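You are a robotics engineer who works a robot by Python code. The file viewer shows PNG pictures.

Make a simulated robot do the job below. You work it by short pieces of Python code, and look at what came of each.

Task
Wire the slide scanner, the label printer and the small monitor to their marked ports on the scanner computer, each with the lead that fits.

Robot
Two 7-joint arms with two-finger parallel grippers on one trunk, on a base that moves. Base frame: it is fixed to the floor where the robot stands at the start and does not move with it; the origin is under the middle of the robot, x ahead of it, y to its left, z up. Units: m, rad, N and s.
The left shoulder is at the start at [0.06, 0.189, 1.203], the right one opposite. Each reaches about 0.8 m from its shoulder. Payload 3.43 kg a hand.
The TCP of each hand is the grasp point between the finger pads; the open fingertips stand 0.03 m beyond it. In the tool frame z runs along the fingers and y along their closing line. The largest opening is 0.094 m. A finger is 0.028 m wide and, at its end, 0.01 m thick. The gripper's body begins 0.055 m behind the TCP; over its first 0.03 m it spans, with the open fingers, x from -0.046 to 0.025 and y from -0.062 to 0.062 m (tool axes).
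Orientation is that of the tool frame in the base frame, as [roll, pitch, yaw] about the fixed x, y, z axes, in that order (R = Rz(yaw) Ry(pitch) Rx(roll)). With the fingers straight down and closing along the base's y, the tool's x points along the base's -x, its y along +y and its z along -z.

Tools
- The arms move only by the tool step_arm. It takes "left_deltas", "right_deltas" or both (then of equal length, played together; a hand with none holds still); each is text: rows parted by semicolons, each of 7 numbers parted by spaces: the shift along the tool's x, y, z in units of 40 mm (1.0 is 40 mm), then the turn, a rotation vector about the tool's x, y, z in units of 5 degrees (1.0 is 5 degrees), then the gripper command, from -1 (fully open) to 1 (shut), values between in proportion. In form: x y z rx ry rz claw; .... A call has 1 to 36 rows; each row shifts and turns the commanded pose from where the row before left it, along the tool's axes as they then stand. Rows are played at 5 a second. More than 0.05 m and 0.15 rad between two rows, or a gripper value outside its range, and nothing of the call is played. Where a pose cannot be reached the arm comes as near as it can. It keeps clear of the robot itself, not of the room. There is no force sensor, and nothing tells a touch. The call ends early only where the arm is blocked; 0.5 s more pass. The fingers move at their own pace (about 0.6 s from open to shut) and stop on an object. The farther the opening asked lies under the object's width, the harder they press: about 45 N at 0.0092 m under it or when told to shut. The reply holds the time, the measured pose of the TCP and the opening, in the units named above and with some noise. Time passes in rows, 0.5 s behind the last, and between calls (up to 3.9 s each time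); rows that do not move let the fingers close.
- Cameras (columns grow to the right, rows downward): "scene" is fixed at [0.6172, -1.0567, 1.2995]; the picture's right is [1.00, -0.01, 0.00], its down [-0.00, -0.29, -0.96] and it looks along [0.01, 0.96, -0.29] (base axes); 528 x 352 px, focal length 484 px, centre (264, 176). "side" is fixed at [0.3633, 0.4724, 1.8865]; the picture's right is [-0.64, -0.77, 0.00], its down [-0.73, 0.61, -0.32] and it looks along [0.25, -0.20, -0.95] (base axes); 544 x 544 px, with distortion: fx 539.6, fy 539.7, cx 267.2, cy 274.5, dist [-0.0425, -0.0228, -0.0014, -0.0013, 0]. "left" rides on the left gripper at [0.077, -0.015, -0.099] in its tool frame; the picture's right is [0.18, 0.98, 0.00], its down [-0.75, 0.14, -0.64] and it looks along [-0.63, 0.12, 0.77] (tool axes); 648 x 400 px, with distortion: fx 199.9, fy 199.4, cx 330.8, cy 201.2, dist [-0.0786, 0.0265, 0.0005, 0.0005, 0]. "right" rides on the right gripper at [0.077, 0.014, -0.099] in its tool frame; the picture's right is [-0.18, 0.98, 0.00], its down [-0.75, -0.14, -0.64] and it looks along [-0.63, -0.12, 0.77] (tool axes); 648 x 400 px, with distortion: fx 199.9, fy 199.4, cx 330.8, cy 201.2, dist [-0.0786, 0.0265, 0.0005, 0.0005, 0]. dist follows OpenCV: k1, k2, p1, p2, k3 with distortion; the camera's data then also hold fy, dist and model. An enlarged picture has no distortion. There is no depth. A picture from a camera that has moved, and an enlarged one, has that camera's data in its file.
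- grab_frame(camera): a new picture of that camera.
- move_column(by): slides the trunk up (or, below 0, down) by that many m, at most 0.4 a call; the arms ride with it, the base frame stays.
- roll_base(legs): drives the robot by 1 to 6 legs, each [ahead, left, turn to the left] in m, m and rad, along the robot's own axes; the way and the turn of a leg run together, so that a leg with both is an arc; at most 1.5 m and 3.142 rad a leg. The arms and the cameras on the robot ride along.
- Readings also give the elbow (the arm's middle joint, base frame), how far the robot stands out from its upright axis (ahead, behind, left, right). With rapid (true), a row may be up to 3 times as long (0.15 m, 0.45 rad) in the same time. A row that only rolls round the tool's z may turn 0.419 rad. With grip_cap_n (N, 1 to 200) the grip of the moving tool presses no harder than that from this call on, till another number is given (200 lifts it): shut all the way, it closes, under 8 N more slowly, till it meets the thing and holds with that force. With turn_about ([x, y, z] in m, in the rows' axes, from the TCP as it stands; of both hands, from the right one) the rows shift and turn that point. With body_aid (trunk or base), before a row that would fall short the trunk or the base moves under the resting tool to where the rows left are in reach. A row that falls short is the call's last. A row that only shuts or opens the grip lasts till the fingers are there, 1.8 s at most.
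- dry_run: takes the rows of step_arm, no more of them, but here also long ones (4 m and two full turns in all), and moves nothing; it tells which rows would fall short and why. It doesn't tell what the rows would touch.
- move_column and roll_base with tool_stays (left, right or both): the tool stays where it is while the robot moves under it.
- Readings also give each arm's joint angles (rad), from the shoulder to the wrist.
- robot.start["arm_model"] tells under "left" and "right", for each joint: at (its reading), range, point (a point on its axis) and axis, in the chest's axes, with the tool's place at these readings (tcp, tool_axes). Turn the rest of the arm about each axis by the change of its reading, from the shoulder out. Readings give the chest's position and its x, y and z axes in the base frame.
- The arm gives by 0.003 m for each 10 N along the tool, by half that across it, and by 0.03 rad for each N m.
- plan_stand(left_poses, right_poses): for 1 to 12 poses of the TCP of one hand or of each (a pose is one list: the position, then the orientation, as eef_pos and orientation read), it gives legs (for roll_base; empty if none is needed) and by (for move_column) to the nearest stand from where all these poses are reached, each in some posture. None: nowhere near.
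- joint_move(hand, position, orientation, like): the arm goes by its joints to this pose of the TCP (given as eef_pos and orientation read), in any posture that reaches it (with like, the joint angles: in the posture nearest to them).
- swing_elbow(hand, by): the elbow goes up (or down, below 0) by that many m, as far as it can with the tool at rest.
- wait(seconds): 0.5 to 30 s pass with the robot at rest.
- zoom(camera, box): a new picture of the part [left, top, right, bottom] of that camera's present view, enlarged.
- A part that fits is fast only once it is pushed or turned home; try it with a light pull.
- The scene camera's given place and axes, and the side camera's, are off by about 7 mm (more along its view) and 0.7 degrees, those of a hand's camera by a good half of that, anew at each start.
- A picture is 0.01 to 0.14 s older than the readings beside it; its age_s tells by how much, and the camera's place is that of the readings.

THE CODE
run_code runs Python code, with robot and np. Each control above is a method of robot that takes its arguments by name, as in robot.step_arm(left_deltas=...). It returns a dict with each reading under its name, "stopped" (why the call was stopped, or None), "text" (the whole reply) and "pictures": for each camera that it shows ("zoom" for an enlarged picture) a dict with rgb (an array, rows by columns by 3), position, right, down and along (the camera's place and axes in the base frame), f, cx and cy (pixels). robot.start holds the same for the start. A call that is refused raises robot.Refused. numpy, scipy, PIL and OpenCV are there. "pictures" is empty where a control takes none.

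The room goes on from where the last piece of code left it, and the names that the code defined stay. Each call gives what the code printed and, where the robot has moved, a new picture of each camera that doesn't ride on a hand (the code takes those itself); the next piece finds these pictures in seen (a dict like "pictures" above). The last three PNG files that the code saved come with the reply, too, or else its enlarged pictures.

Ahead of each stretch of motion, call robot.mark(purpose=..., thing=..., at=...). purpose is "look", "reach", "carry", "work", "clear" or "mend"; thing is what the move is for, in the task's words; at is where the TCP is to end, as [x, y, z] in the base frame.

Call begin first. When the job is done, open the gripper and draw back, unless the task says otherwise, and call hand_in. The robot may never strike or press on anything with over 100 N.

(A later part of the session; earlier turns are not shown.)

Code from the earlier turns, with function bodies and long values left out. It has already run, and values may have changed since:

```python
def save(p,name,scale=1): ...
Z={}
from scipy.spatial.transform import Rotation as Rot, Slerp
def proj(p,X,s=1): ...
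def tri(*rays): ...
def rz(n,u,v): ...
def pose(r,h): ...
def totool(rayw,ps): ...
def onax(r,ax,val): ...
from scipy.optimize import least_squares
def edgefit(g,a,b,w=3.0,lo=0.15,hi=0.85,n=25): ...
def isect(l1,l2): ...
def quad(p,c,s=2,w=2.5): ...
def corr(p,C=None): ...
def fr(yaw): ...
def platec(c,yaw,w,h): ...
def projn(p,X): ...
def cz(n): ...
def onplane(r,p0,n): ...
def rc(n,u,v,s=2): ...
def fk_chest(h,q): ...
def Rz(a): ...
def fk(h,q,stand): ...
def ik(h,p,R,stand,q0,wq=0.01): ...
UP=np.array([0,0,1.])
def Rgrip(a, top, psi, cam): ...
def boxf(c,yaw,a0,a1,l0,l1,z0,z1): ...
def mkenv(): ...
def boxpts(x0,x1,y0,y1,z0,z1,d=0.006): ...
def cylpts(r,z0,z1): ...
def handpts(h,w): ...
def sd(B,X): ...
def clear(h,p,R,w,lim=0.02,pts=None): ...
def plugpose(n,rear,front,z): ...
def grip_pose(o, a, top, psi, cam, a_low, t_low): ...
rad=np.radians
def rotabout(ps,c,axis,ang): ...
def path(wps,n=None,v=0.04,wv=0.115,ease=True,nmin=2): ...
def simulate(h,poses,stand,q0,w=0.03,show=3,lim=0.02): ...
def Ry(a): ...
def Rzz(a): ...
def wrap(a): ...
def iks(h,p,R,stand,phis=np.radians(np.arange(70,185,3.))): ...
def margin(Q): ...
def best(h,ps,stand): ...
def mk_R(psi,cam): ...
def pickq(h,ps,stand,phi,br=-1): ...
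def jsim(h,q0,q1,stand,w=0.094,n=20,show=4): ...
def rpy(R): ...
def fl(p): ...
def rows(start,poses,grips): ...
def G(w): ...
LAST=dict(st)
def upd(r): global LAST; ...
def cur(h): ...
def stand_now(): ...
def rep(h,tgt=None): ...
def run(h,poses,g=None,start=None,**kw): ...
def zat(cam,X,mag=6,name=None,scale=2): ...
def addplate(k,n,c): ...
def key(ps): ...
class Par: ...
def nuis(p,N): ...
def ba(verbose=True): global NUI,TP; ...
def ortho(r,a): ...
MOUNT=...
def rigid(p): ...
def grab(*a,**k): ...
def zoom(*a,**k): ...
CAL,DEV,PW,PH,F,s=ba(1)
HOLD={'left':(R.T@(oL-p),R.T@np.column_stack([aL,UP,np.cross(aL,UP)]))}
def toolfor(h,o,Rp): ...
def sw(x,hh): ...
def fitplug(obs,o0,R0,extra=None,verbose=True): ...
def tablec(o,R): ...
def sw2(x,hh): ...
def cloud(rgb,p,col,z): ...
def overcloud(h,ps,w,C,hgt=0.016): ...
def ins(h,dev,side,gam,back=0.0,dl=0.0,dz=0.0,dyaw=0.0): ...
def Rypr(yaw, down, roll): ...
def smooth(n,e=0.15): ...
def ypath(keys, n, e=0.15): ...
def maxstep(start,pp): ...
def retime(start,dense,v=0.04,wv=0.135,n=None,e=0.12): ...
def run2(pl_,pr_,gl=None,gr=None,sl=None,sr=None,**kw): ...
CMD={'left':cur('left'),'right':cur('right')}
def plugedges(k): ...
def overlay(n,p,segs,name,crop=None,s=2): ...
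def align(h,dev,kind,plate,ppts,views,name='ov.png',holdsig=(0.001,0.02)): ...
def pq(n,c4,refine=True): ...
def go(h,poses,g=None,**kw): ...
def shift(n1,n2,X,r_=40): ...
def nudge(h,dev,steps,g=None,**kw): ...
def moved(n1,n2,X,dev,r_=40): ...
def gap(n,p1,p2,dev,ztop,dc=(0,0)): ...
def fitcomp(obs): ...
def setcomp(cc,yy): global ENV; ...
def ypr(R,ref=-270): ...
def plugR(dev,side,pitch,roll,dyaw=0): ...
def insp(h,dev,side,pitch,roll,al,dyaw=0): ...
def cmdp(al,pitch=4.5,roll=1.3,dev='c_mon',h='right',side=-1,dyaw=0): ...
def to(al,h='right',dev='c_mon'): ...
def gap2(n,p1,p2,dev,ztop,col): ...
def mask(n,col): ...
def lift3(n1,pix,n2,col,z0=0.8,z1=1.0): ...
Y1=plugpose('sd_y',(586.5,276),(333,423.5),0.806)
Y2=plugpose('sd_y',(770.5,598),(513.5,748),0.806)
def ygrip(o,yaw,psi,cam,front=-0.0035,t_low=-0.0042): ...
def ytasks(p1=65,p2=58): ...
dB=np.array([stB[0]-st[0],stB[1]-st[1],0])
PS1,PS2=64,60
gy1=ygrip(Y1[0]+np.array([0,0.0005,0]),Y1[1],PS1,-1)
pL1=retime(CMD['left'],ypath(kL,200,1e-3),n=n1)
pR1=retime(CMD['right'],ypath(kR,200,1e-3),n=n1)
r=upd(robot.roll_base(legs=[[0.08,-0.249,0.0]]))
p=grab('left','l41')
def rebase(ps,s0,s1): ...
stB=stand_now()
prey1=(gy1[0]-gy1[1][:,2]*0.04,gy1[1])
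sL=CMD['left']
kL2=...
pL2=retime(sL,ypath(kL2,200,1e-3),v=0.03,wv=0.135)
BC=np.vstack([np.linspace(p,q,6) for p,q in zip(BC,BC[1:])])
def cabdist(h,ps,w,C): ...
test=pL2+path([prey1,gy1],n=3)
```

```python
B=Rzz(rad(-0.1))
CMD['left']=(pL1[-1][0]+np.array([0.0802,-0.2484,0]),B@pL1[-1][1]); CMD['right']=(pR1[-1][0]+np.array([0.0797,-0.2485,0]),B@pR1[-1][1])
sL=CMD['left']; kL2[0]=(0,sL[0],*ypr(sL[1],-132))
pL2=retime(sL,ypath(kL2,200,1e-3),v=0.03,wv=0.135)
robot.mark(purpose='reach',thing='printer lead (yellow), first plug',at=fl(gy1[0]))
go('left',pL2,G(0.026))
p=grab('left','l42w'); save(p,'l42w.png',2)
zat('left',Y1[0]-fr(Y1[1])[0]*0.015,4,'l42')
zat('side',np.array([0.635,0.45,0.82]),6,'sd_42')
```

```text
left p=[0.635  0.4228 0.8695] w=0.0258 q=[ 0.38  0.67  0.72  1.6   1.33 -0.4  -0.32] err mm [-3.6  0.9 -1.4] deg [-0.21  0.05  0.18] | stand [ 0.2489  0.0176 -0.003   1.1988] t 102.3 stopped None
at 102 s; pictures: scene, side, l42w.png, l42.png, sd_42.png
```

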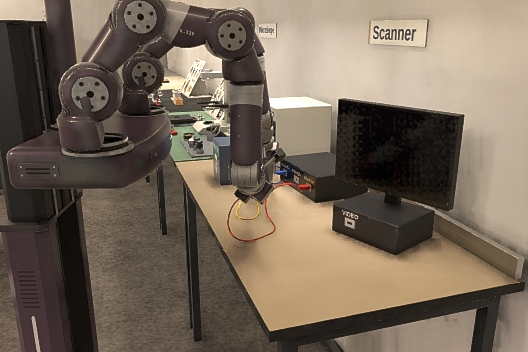

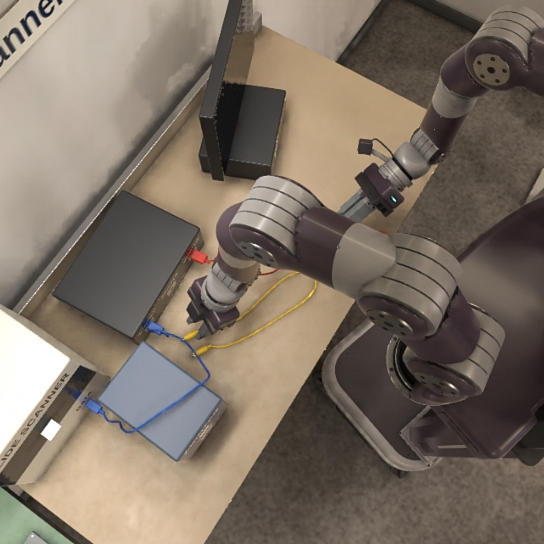

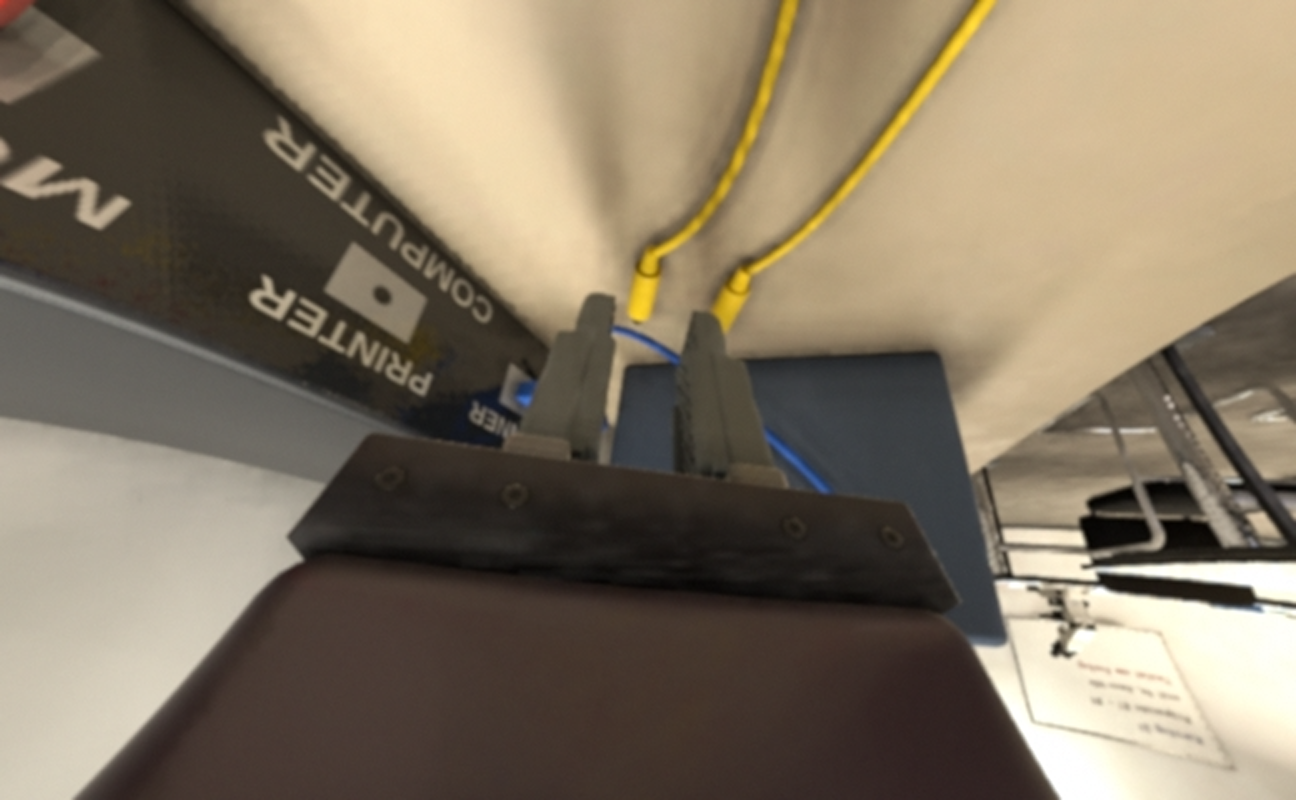

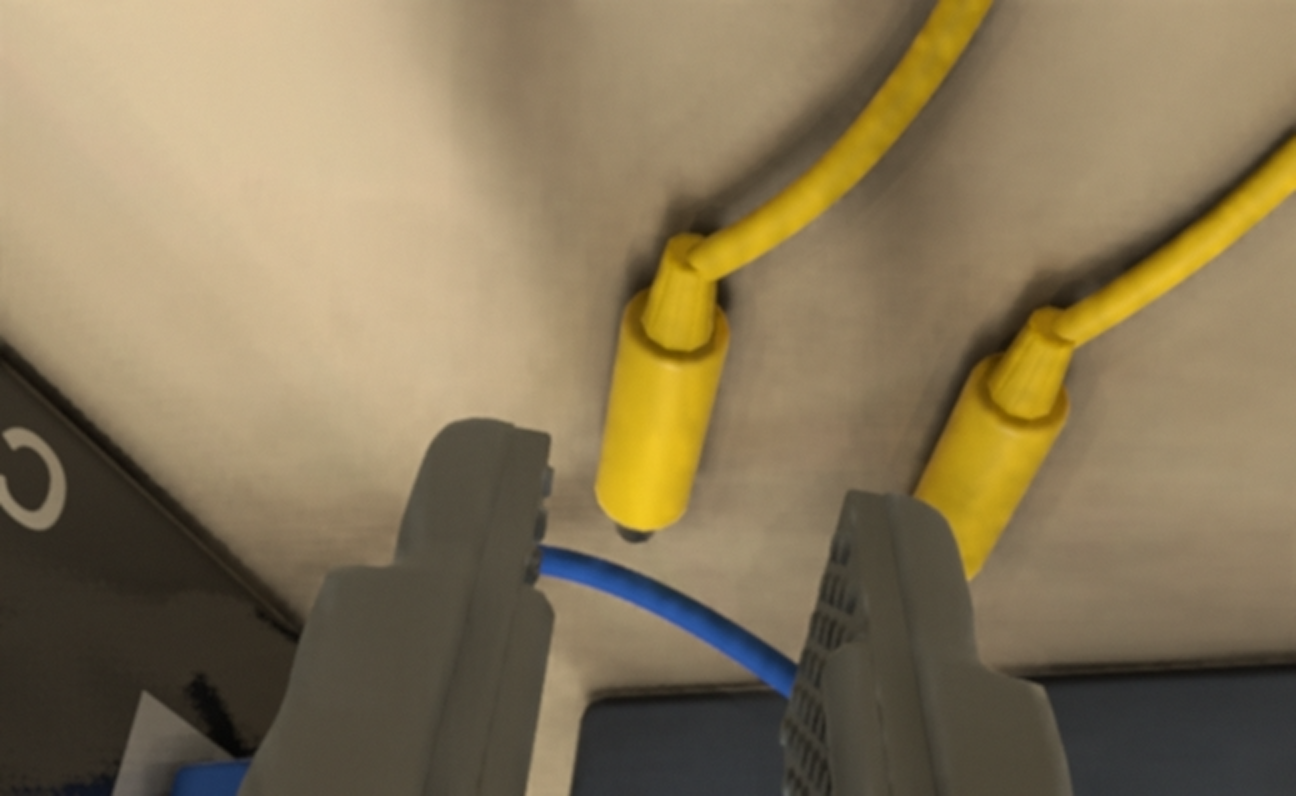

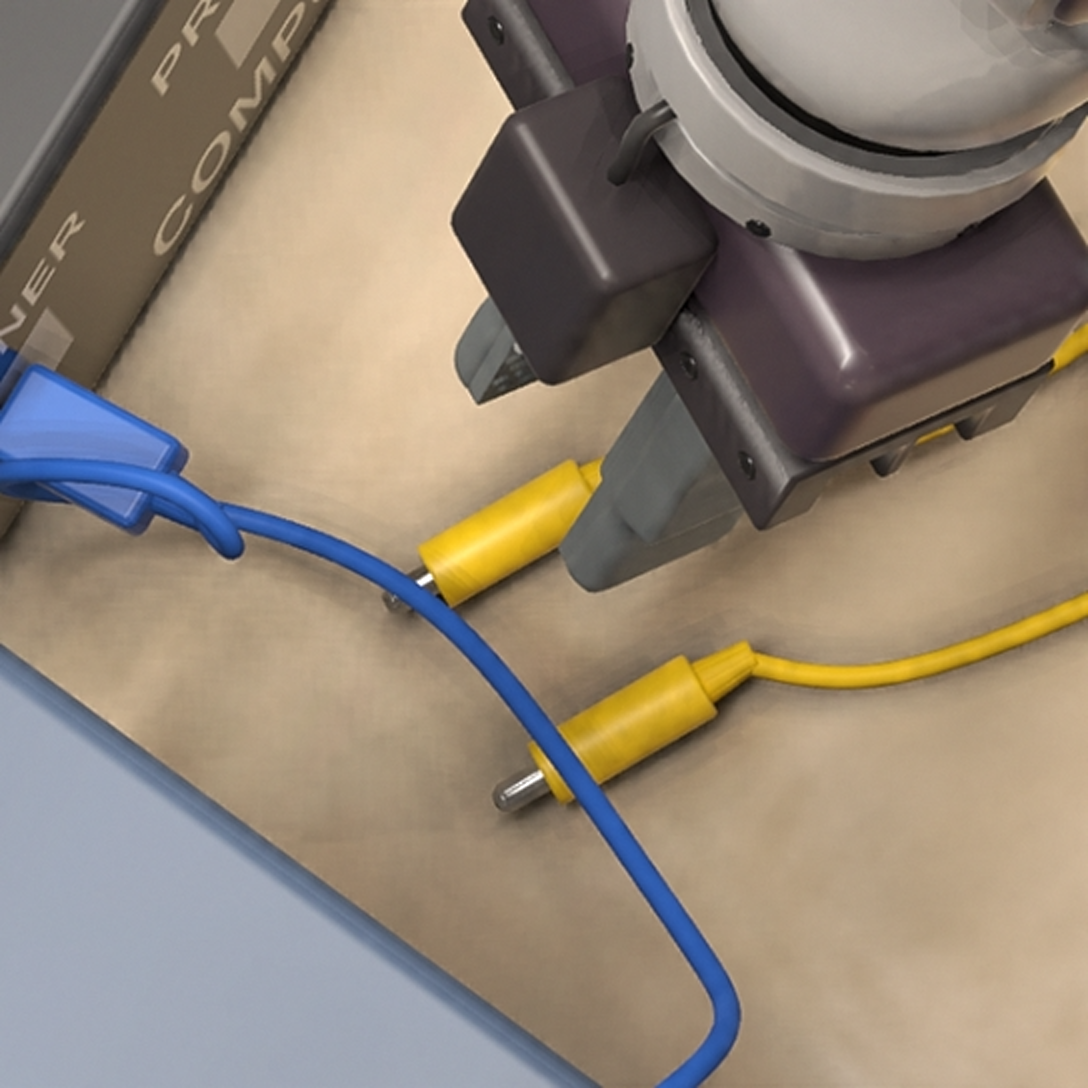

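```python
zat('left',DEV['c_prn'][0],5,'l42p')
def fittool(h,obs,tobs=(),sig=0.004,rs=0.004):
    # obs: (pic, world point, pixel) ; tobs: (fixed-camera pic, tool point, pixel)
    p0,R0=cur(h); m,A=MOUNT[h]
    def st_(x): return p0+x[:3],Rot.from_rotvec(x[3:6]).as_matrix()@R0
    def res(x):
        p,R=st_(x); r=[]
        for n,X,uv in obs:
            q=dict(Z[n]); q['position']=p+R@m; q['right'],q['down'],q['along']=A@R.T
            r+=list((proj(corr(q),X,2)-uv)/2.5)
        for n,t,uv in tobs: r+=list((proj(cz(n),p+R@np.array(t),2)-uv)/3)
        return np.r_[r,x[:3]/sig,x[3:]/rs]
    s=least_squares(res,np.zeros(6),loss='soft_l1',x_scale=[.001]*3+[.005]*3); p,R=st_(s.x)
    print('res',np.round(s.fun[:-6],1)); print('fit-read mm',np.round(s.x[:3]*1000,1),'deg',np.round(np.degrees(s.x[3:]),2),'fit-cmd mm',np.round((p-CMD[h][0])*1000,1),np.round(np.degrees(Rot.from_matrix(R@CMD[h][1].T).as_rotvec()),2))
    return p,R
print(plugpose('l42',(675,328),(642,494),0.806),Y1)
```

```text
(array([0.6447, 0.4686, 0.806 ]), np.float64(1.4270783863761518), np.float64(0.02968160722668528)) (array([0.6457, 0.4676, 0.806 ]), np.float64(1.4176754707711106), np.float64(0.029892555524173862))
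at 102 s; pictures: l42p.png
```

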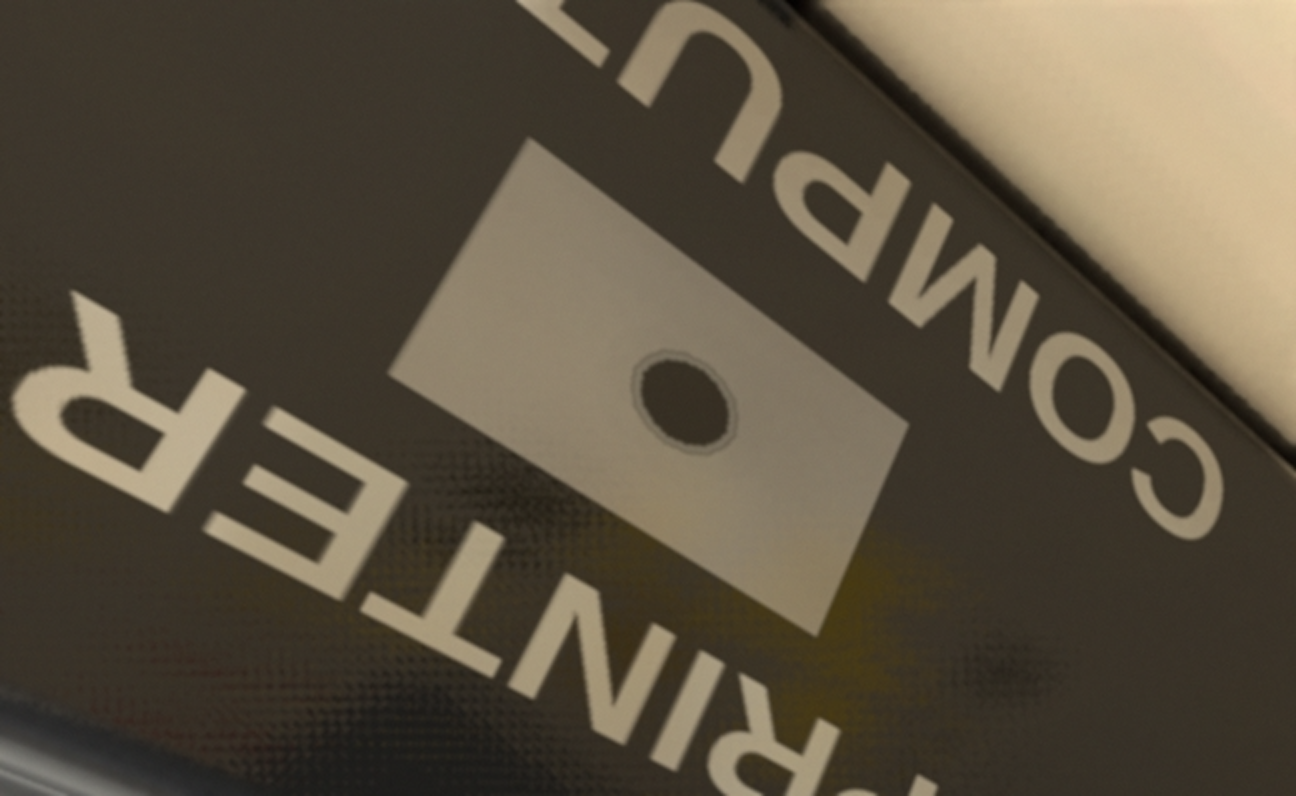

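```python
c,y_=DEV['c_prn']; a,l,u=fr(y_); ay1=fr(Y1[1])[0]; ay2=fr(Y2[1])[0]
ob=[(n,c+l*d[0]/1000+u*d[1]/1000,uv) for n,d,uv in pq('l42p',[(818,638),(386,373),(528,136),(910,423)])]
ob+=[('l42',Y1[0]-ay1*0.030,(675,328)),('l42',Y1[0],(642,494)),('l42',Y2[0]-ay2*0.030,(1018,392))]
Tt=fittool('left',ob,[('sd_42',(-0.0135,0.0135*s,0.0295),uv) for s,uv in ((-1,(480,403)),(1,(557,546)))])
print(cur('left')[1][:,1])
```

```text
refined [-1.5 -0.6  1.1  1.1  1.1  0.7 -0.6  1.1]
res [-1.   0.2  0.3  0.   0.3  0.2 -0.9  0.3  0.7 -1.9 -0.4 -1.   0.7  0.5  0.   0.3  0.9 -1.1]
fit-read mm [ 0.7 -0.8  0.5] deg [-0.12 -0.14 -0.03] fit-cmd mm [-2.9  0.1 -0.9] [-0.33 -0.09  0.14]
[-0.9888  0.1495  0.0004]
at 102 s; pictures: none, as the robot has not moved
```

```python
CMD['left']=(Tt[0],Tt[1])
gy1=ygrip(Y1[0],Y1[1],PS1,-1,front=-0.0035,t_low=-0.0045)
pp=path([CMD['left'],(gy1[0]-gy1[1][:,2]*0.016,gy1[1]),gy1],n=5)
robot.mark(purpose='reach',thing='printer lead (yellow), first plug',at=fl(gy1[0]))
go('left',pp+[gy1,gy1],[G(0.026)]*6+[1],grip_cap_n=34)
zat('left',Y1[0]-ay1*0.015,5,'l43')
zat('side',np.array([0.642,0.455,0.81]),9,'sd_43')
```

```text
left p=[0.6432 0.4397 0.8344] w=0.0105 q=[ 0.42  0.8   0.73  1.47  1.27 -0.4  -0.3 ] err mm [ 1.9  1.  -0.2] deg [ 0.16 -0.16 -0.24] | stand [ 0.2489  0.0176 -0.003   1.1988] t 104.5 stopped None
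at 105 s; pictures: scene, side, l43.png, sd_43.png
```

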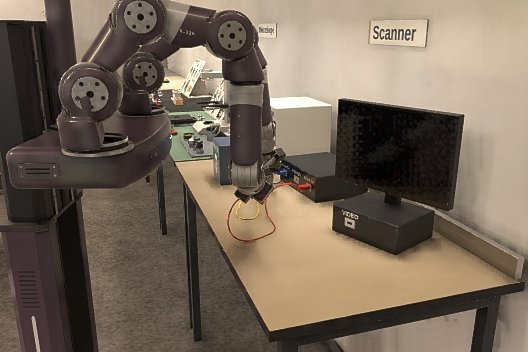

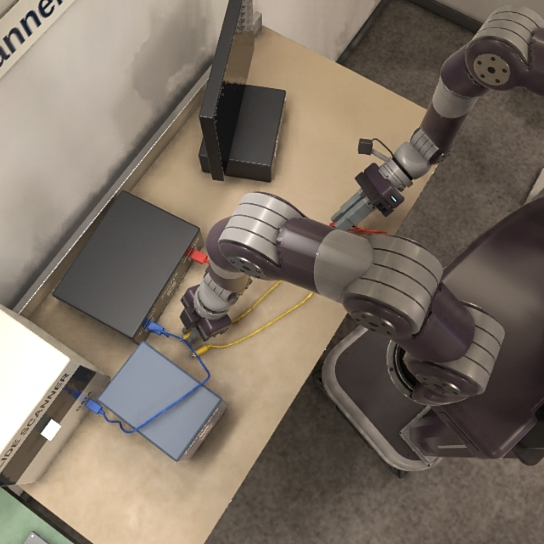

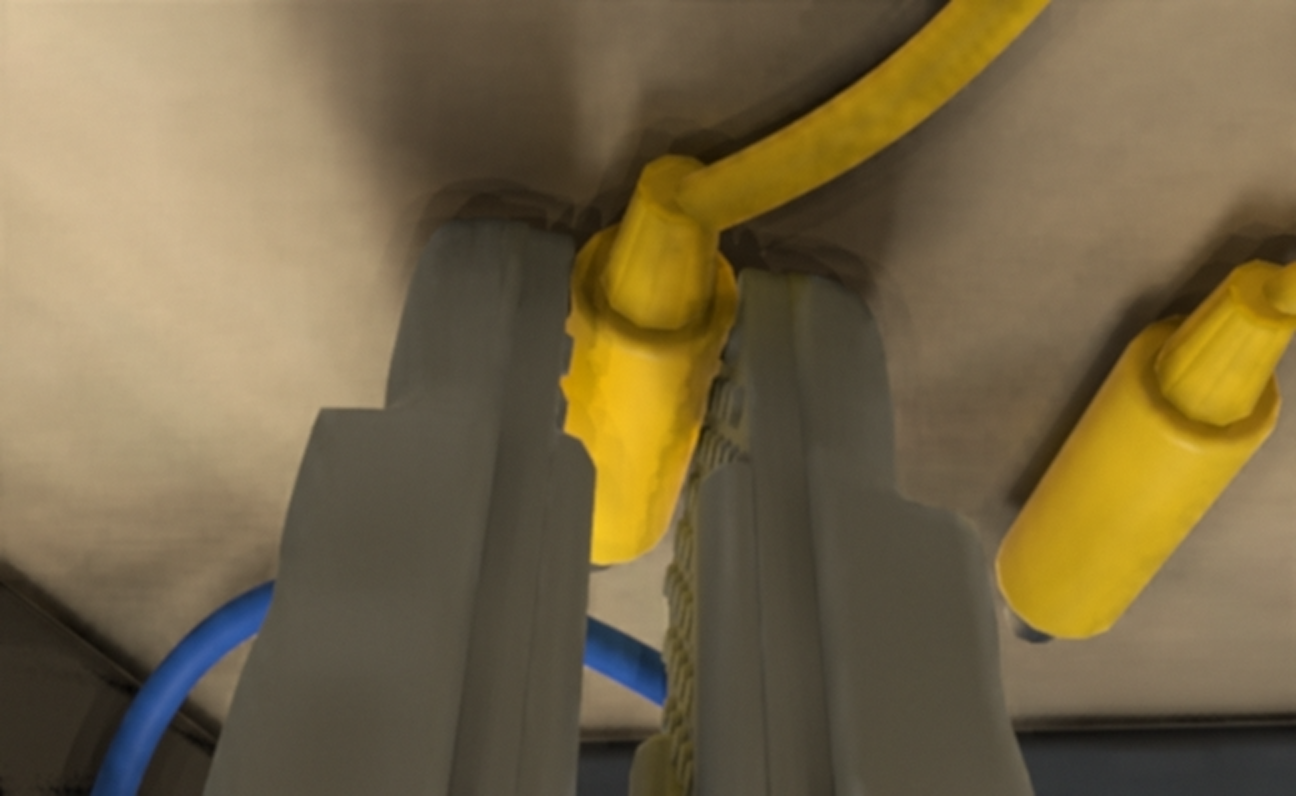

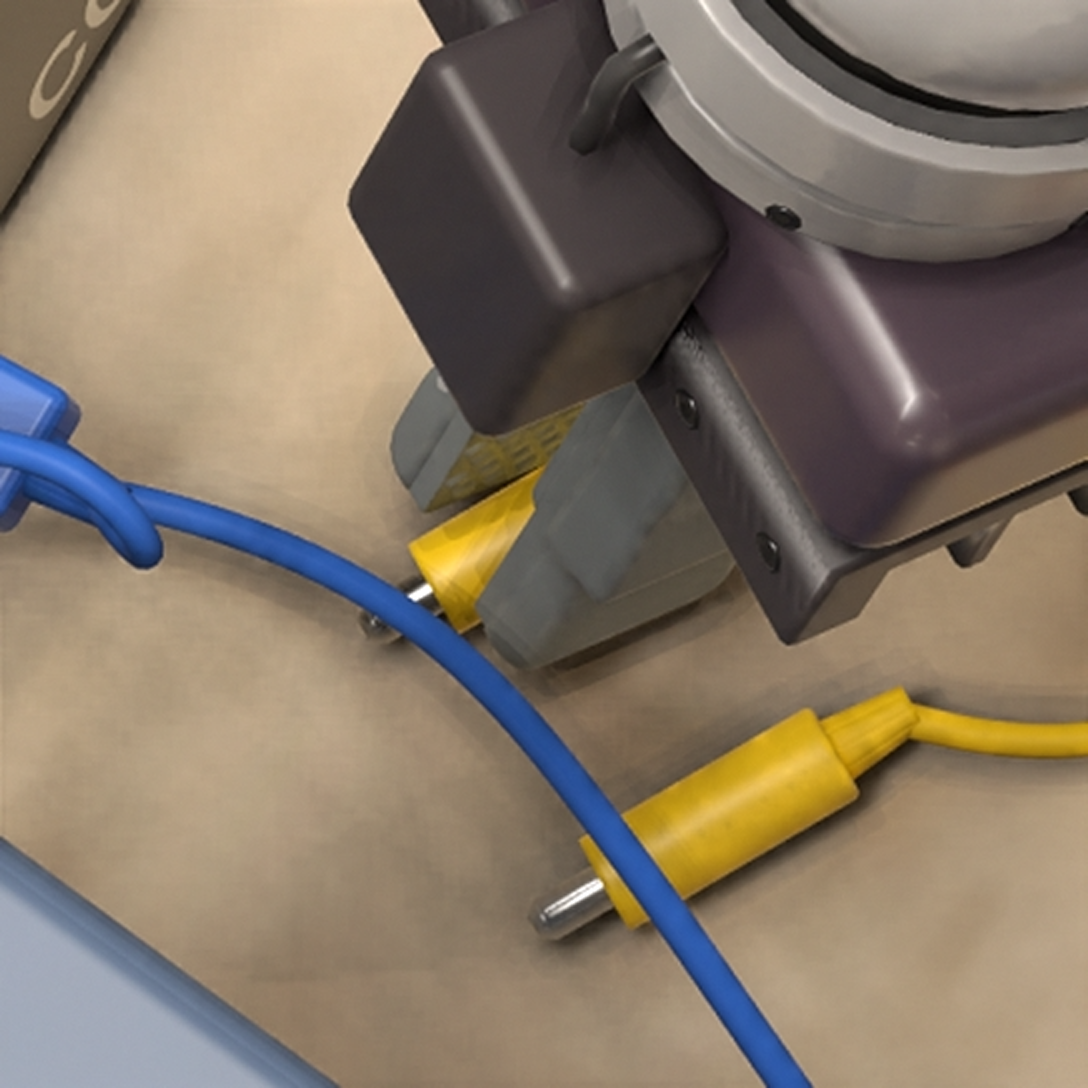

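```python
def yhold(g,o,yaw):
    a_=fr(yaw)[0]; return (g[1].T@(o-g[0]),g[1].T@np.column_stack([a_,UP,np.cross(a_,UP)]))
HOLD['left']=yhold(gy1,Y1[0]-UP*0.0004,Y1[1]); print(HOLD['left'])
def yins(dev,al,pitch=0,dyaw=0):
    c_,yw=DEV[dev]; a_,l_,u_=fr(yw); b_,m_,_=fr(yw+rad(dyaw))
    return toolfor('left',c_+(a_*al[0]+l_*al[1]+u_*al[2])/1000,Rot.from_rotvec(m_*rad(pitch)).as_matrix()@np.column_stack([b_,UP,np.cross(b_,UP)]))
preP=yins('c_prn',(-19,0,1)); p0=CMD['left'][0]
kC=[(0,p0,*ypr(CMD['left'][1],-180)),(0.16,p0-ay1*0.014+UP*0.005,80,64,-180),(0.45,np.array([0.650,0.408,0.862]),60,64,-180),(0.8,preP[0]-a*0.016+UP*0.002,29,64,-180),(1,preP[0],*ypr(preP[1],-180))]
ppC=retime(CMD['left'],ypath(kC,200,1e-3),v=0.012,wv=0.12); print(len(ppC),maxstep(CMD['left'],ppC))
test=ppC+[yins('c_prn',(3,0,0))]
simulate('left',test,stB,LAST['left_joint angles'],w=0.011,show=2,lim=0.03)
for ps in ppC[:8]: 
    tip=ps[0]+ps[1]@(HOLD['left'][0]+HOLD['left'][1][:,0]*0.008); print(tip,round(np.linalg.norm(BC-tip,axis=1).min()*1000,1))
print(robot.dry_run(left_deltas=rows(CMD['left'],test,[1]*len(test)))['text'])
```

```text
(array([-0.0136,  0.    ,  0.0389]), array([[-0.8988, -0.4384, -0.    ],
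       [ 0.    ,  0.    , -1.    ],
       [ 0.4384, -0.8988,  0.    ]]))
12 (np.float64(0.011461323921590813), 0.11614488096114549)
0 [0.64  0.435 0.835] [ 0.42  0.8   0.73  1.47  1.28 -0.39 -0.31] err 0.000 0.000 jump 0.01
2 [0.641 0.417 0.848] [ 0.39  0.71  0.8   1.51  1.17 -0.39 -0.27] err 0.000 0.000 jump 0.09
4 [0.649 0.409 0.861] [ 0.4   0.59  0.91  1.5   0.91 -0.36 -0.25] err 0.000 0.000 jump 0.13
6 [0.659 0.405 0.867] [ 0.43  0.51  1.01  1.45  0.63 -0.31 -0.23] err 0.000 0.000 jump 0.15
8 [0.67  0.402 0.872] [ 0.47  0.45  1.11  1.37  0.27 -0.24 -0.13] err 0.000 0.000 jump 0.20
10 [0.689 0.405 0.871] [ 0.51  0.52  1.02  1.36 -0.22 -0.21  0.12] err 0.000 0.000 jump 0.23
12 [0.713 0.416 0.869] [ 0.51  0.62  0.91  1.32 -0.33 -0.16  0.22] err 0.000 0.000 jump 0.08
closest {'fing-table': (2.4, 0), 'fing-computer': (0.5, 12)}
[0.6459 0.4714 0.8065] 11.6
[0.6456 0.4614 0.8107] 13.9
[0.6513 0.4529 0.8188] 20.6
[0.659  0.4466 0.8263] 30.1
[0.6669 0.4413 0.8321] 39.7
[0.675  0.4367 0.8356] 48.3
[0.6834 0.4323 0.8384] 56.6
[0.6919 0.4278 0.8407] 64.8
every row is in reach
at 105 s; pictures: scene, side
```

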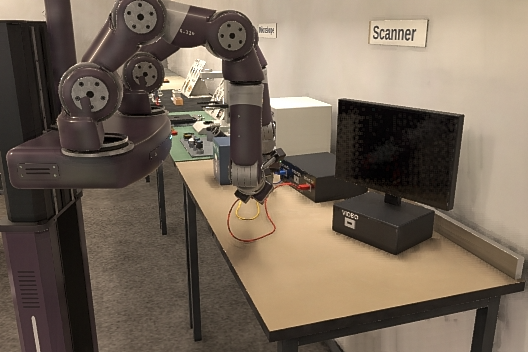

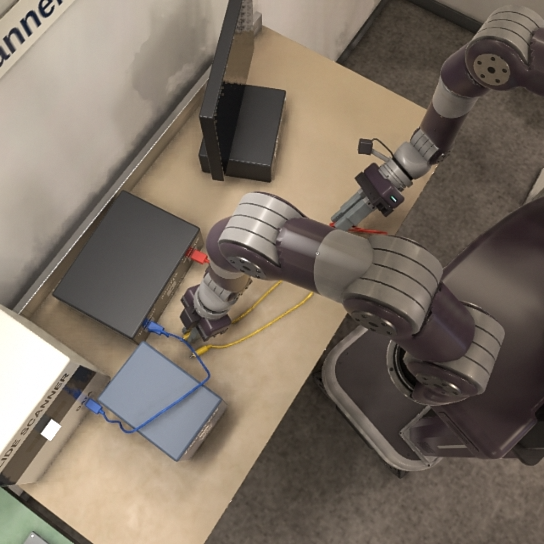

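```python
preP=yins('c_prn',(-16,0,0.5)); kC[-1]=(1,preP[0],*ypr(preP[1],-180))
ppC=retime(CMD['left'],ypath(kC,200,1e-3),v=0.012,wv=0.12)
robot.mark(purpose='carry',thing='printer lead (yellow) to the computer PRINTER port',at=fl(yins('c_prn',(0,0,0))[0]))
go('left',ppC,1)
zat('left',c-a*0.016,5,'l44')
zat('scene',c-a*0.018,14,'sc_44')
zat('side',c-a*0.018,9,'sd_44')
```

```text
left p=[0.695  0.4085 0.8681] w=0.0105 q=[ 0.5   0.47  1.1   1.28 -0.29 -0.16  0.18] err mm [ 0.1 -0.  -1.8] deg [ 0.19  0.31 -0.13] | stand [ 0.2489  0.0176 -0.003   1.1954] t 107.3 stopped None
at 107 s; pictures: scene, side, l44.png, sc_44.png, sd_44.png
```

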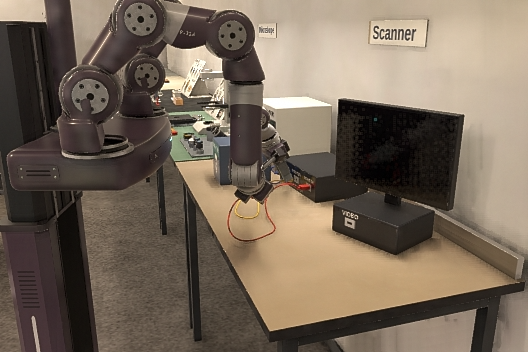

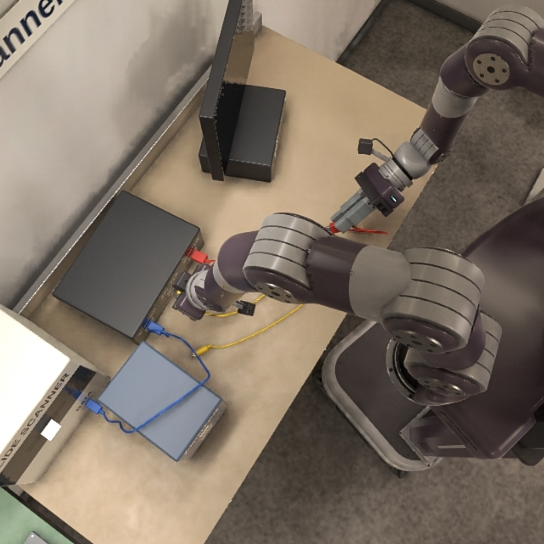

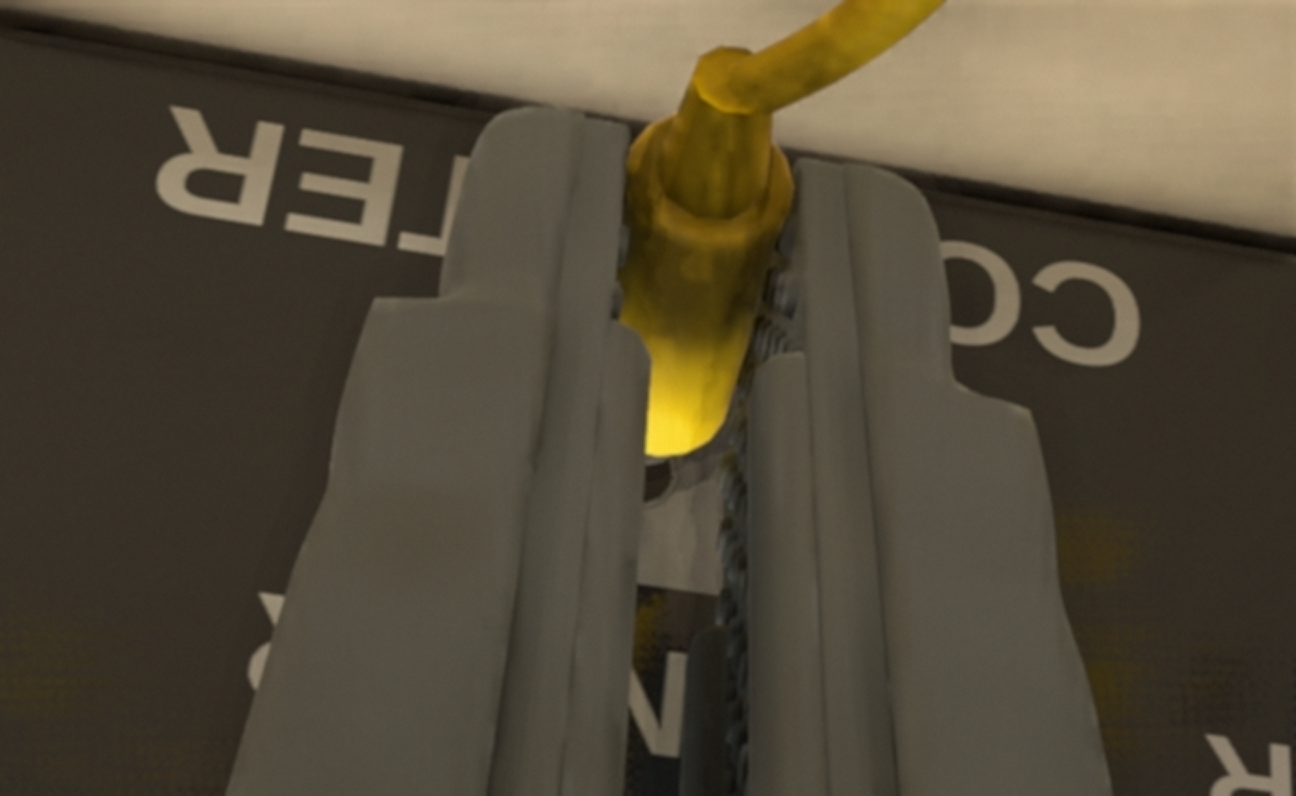

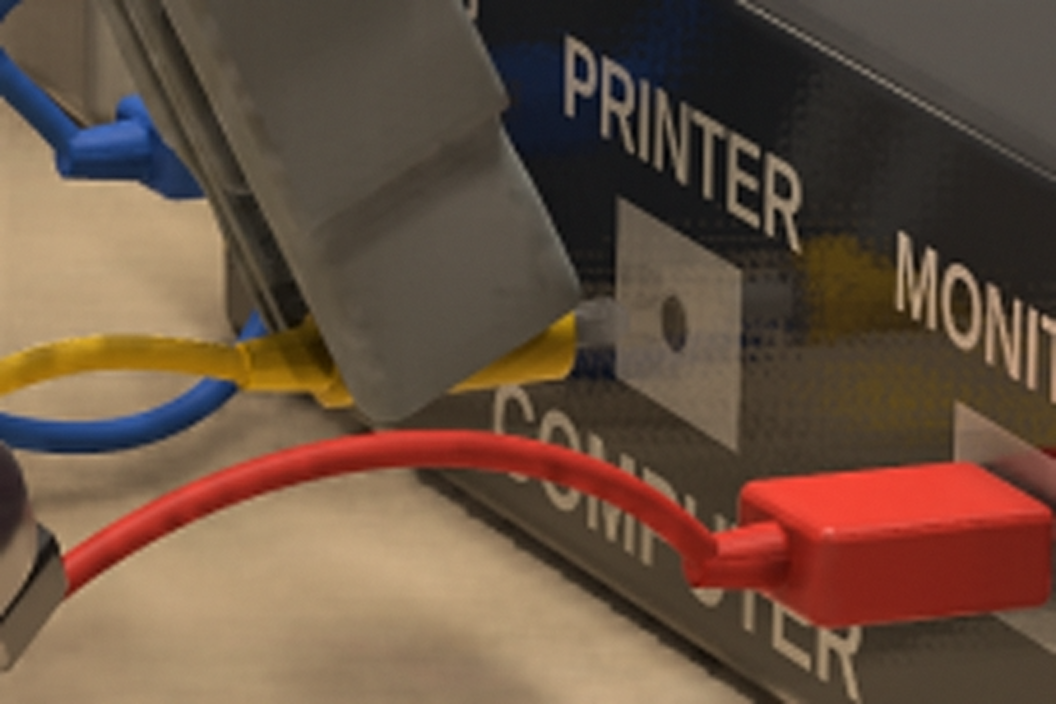

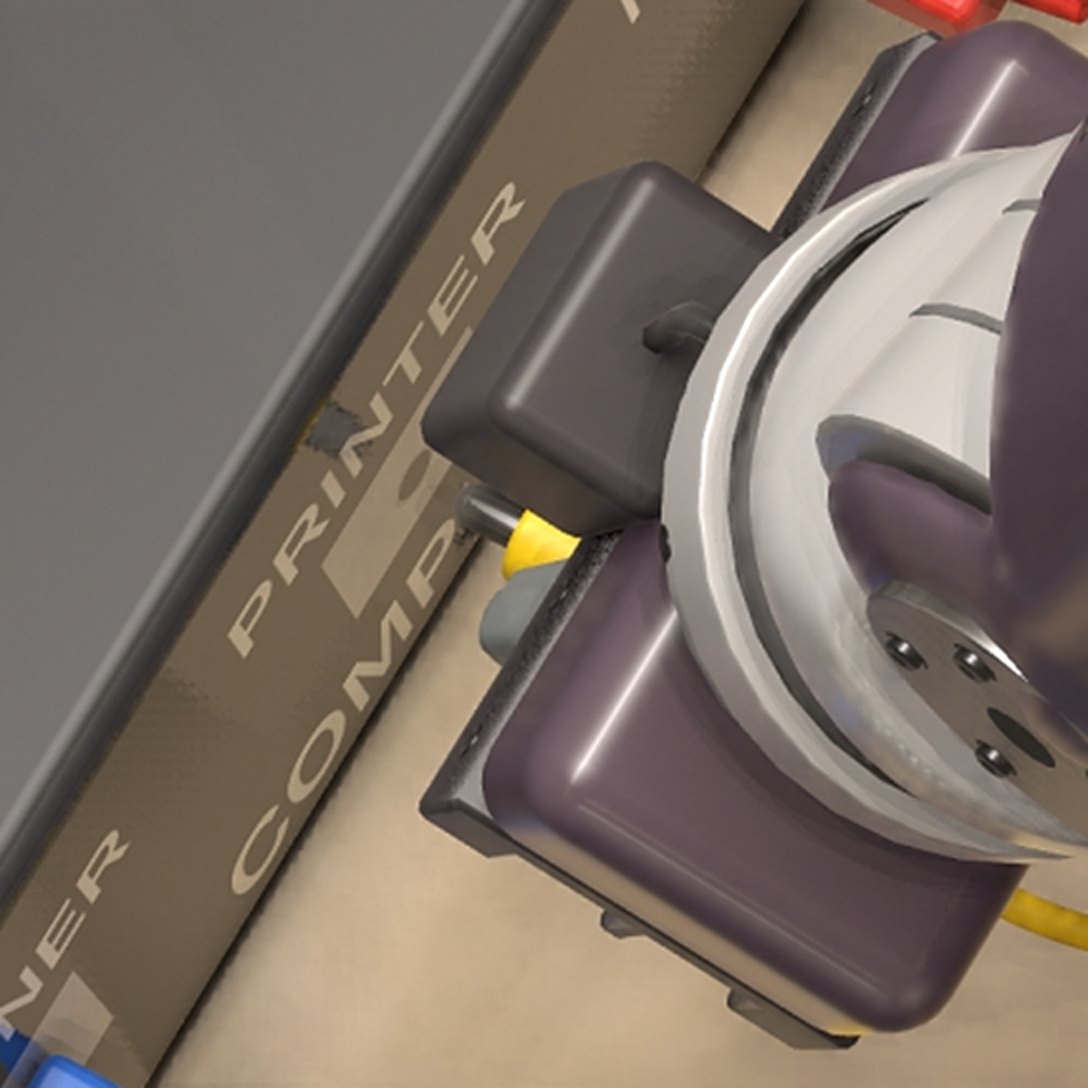

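```python
def relray(n,uv,ref,X):
    d=proj(cz(n),X,2)-np.array(ref); return rc(n,*(np.array(uv)+d))
M=np.array([a,l,u])
print('pred hole',[np.round(proj(cz(n),c,2)) for n in ('sd_44','sc_44','l44')])
X,e=tri(relray('sd_44',(461,497),(420,479),c),relray('sc_44',(622,319),(673,323),c)); print('tip',M@(X-c)*1000,e)
def drawplug(n,o,Rp,ref=None,Xref=None,name=None):
    q=cz(n)
    if ref is not None:
        d=np.array(ref)-proj(q,Xref,2); q['cx']+=d[0]/2; q['cy']+=d[1]/2
    E=[]; th=np.linspace(0,2*np.pi,17)
    for x_,r_ in ((0,5.85),(-30,5.85),(0,2.4),(7.8,2.4),(9.5,0.8),(-40,2.8)):
        P=[o+Rp@np.array([x_,r_*np.cos(t),r_*np.sin(t)])/1000 for t in th]; E+=list(zip(P,P[1:]))
    E.append((o-Rp[:,0]*0.045,o+Rp[:,0]*0.02))
    return overlay(n,q,[((255,0,255),E)],None,o-Rp[:,0]*0.012,3)
o_=X-a*0.0095; Rp=np.column_stack([a,UP,np.cross(a,UP)])
save(np.hstack([drawplug('sd_44',o_,Rp,(420,479),c),drawplug('sc_44',o_,Rp,(673,323),c)]),'ov.png')
save(drawplug('l44',o_,Rp,(641,478),c),'ov2.png')
```

```text
pred hole [array([413., 474.]), array([676., 324.]), array([629., 497.])]
tip [-6.1592  0.069   1.375 ] [0.0005, 0.0005]
at 107 s; pictures: ov.png, ov2.png
```

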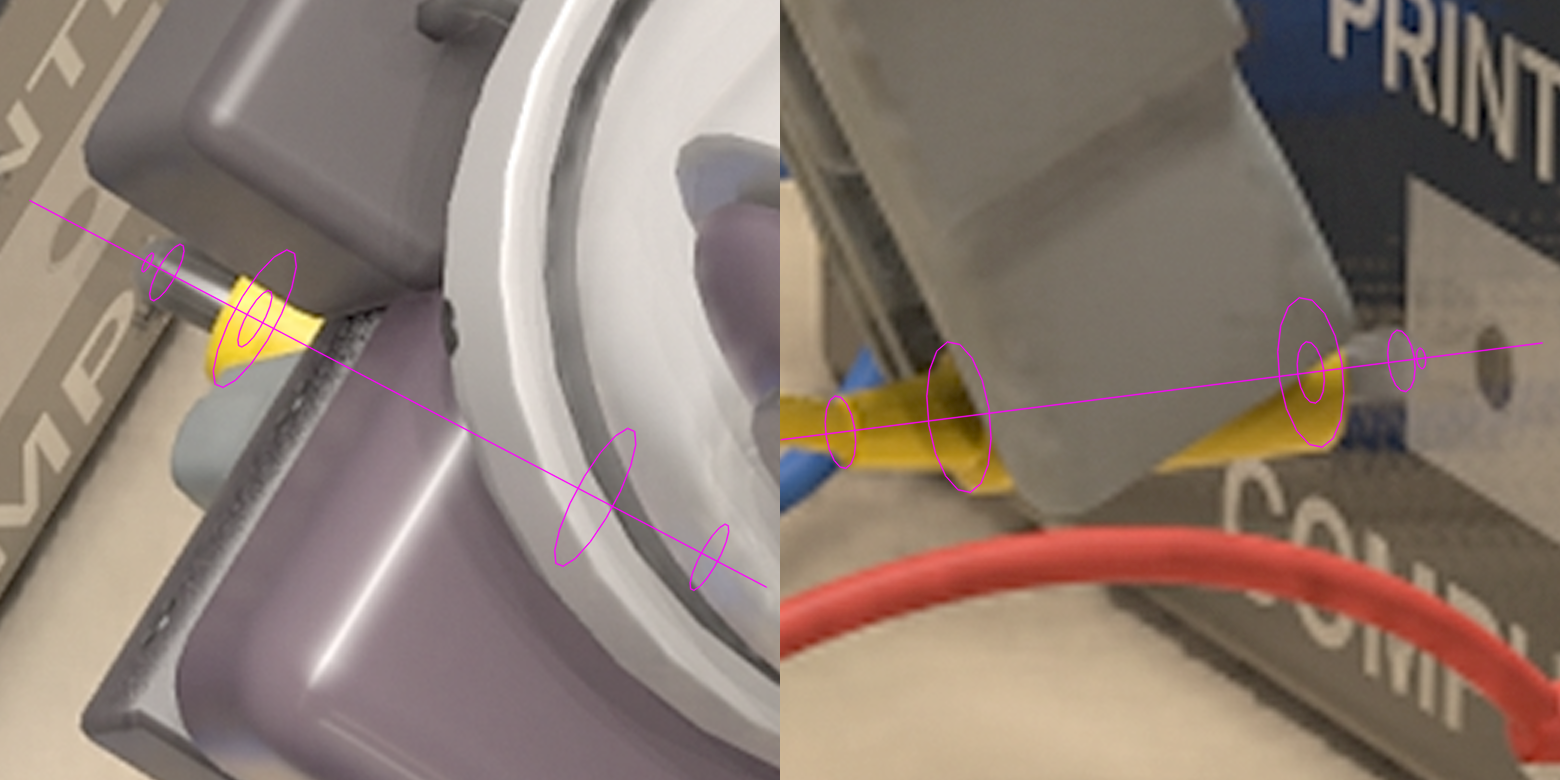

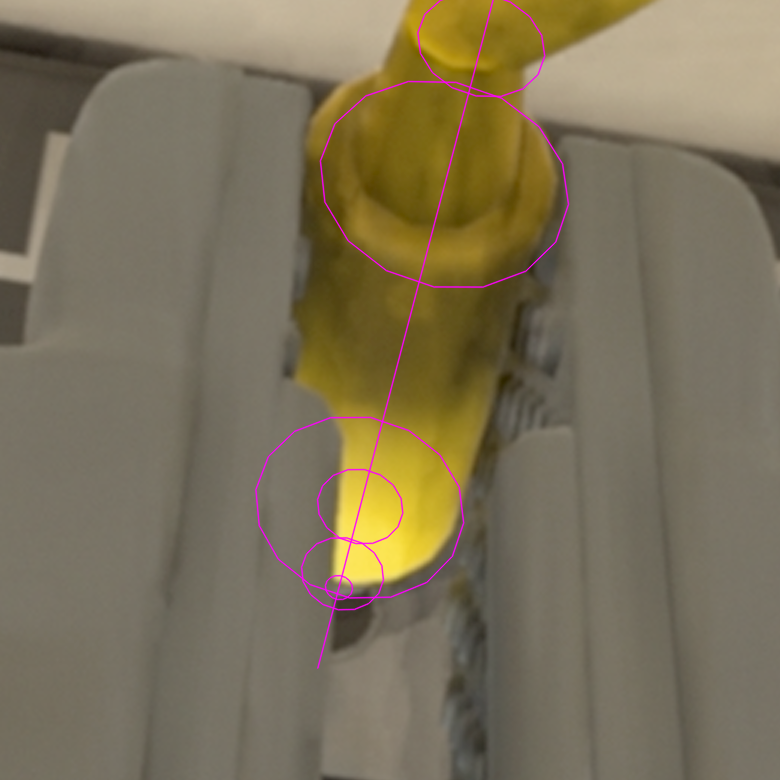

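```python
base_cmd=CMD['left']; base_al=np.array([-15.5,0.0,1.0])
def toL(al,dev): return to(al,'left',dev)
robot.mark(purpose='work',thing='printer lead (yellow): press home in the computer PRINTER port',at=fl(toL((0,0,0),'c_prn')[0]))
go('left',[toL(v,'c_prn') for v in [(-12.5,0,0.2),(-9,0,0),(-5.5,0,0),(-2,0,0),(1,0,-0.1),(3.2,0,-0.3)]],1)
zat('left',c-a*0.010,5,'l45')
zat('scene',c-a*0.018,14,'sc_45')
zat('side',c-a*0.018,9,'sd_45')
print(M@(CMD['left'][0]-cur('left')[0])*1000)
print('computer',moved('sd_44','sd_45',c+l*0.018+u*0.022,DEV['c_prn'],30))
```

```text
left p=[0.7062 0.4128 0.8691] w=0.0105 q=[ 0.49  0.54  1.02  1.26 -0.34 -0.12  0.24] err mm [-6.  -2.8  0.5] deg [ 0.02  0.86 -0.11] | stand [ 0.2487  0.0176 -0.003   1.1951] t 108.7 stopped None
[ 6.6271  0.2909 -0.499 ]
computer (array([-0.04,  0.03]), 0.91)
at 109 s; pictures: scene, side, l45.png, sc_45.png, sd_45.png
```

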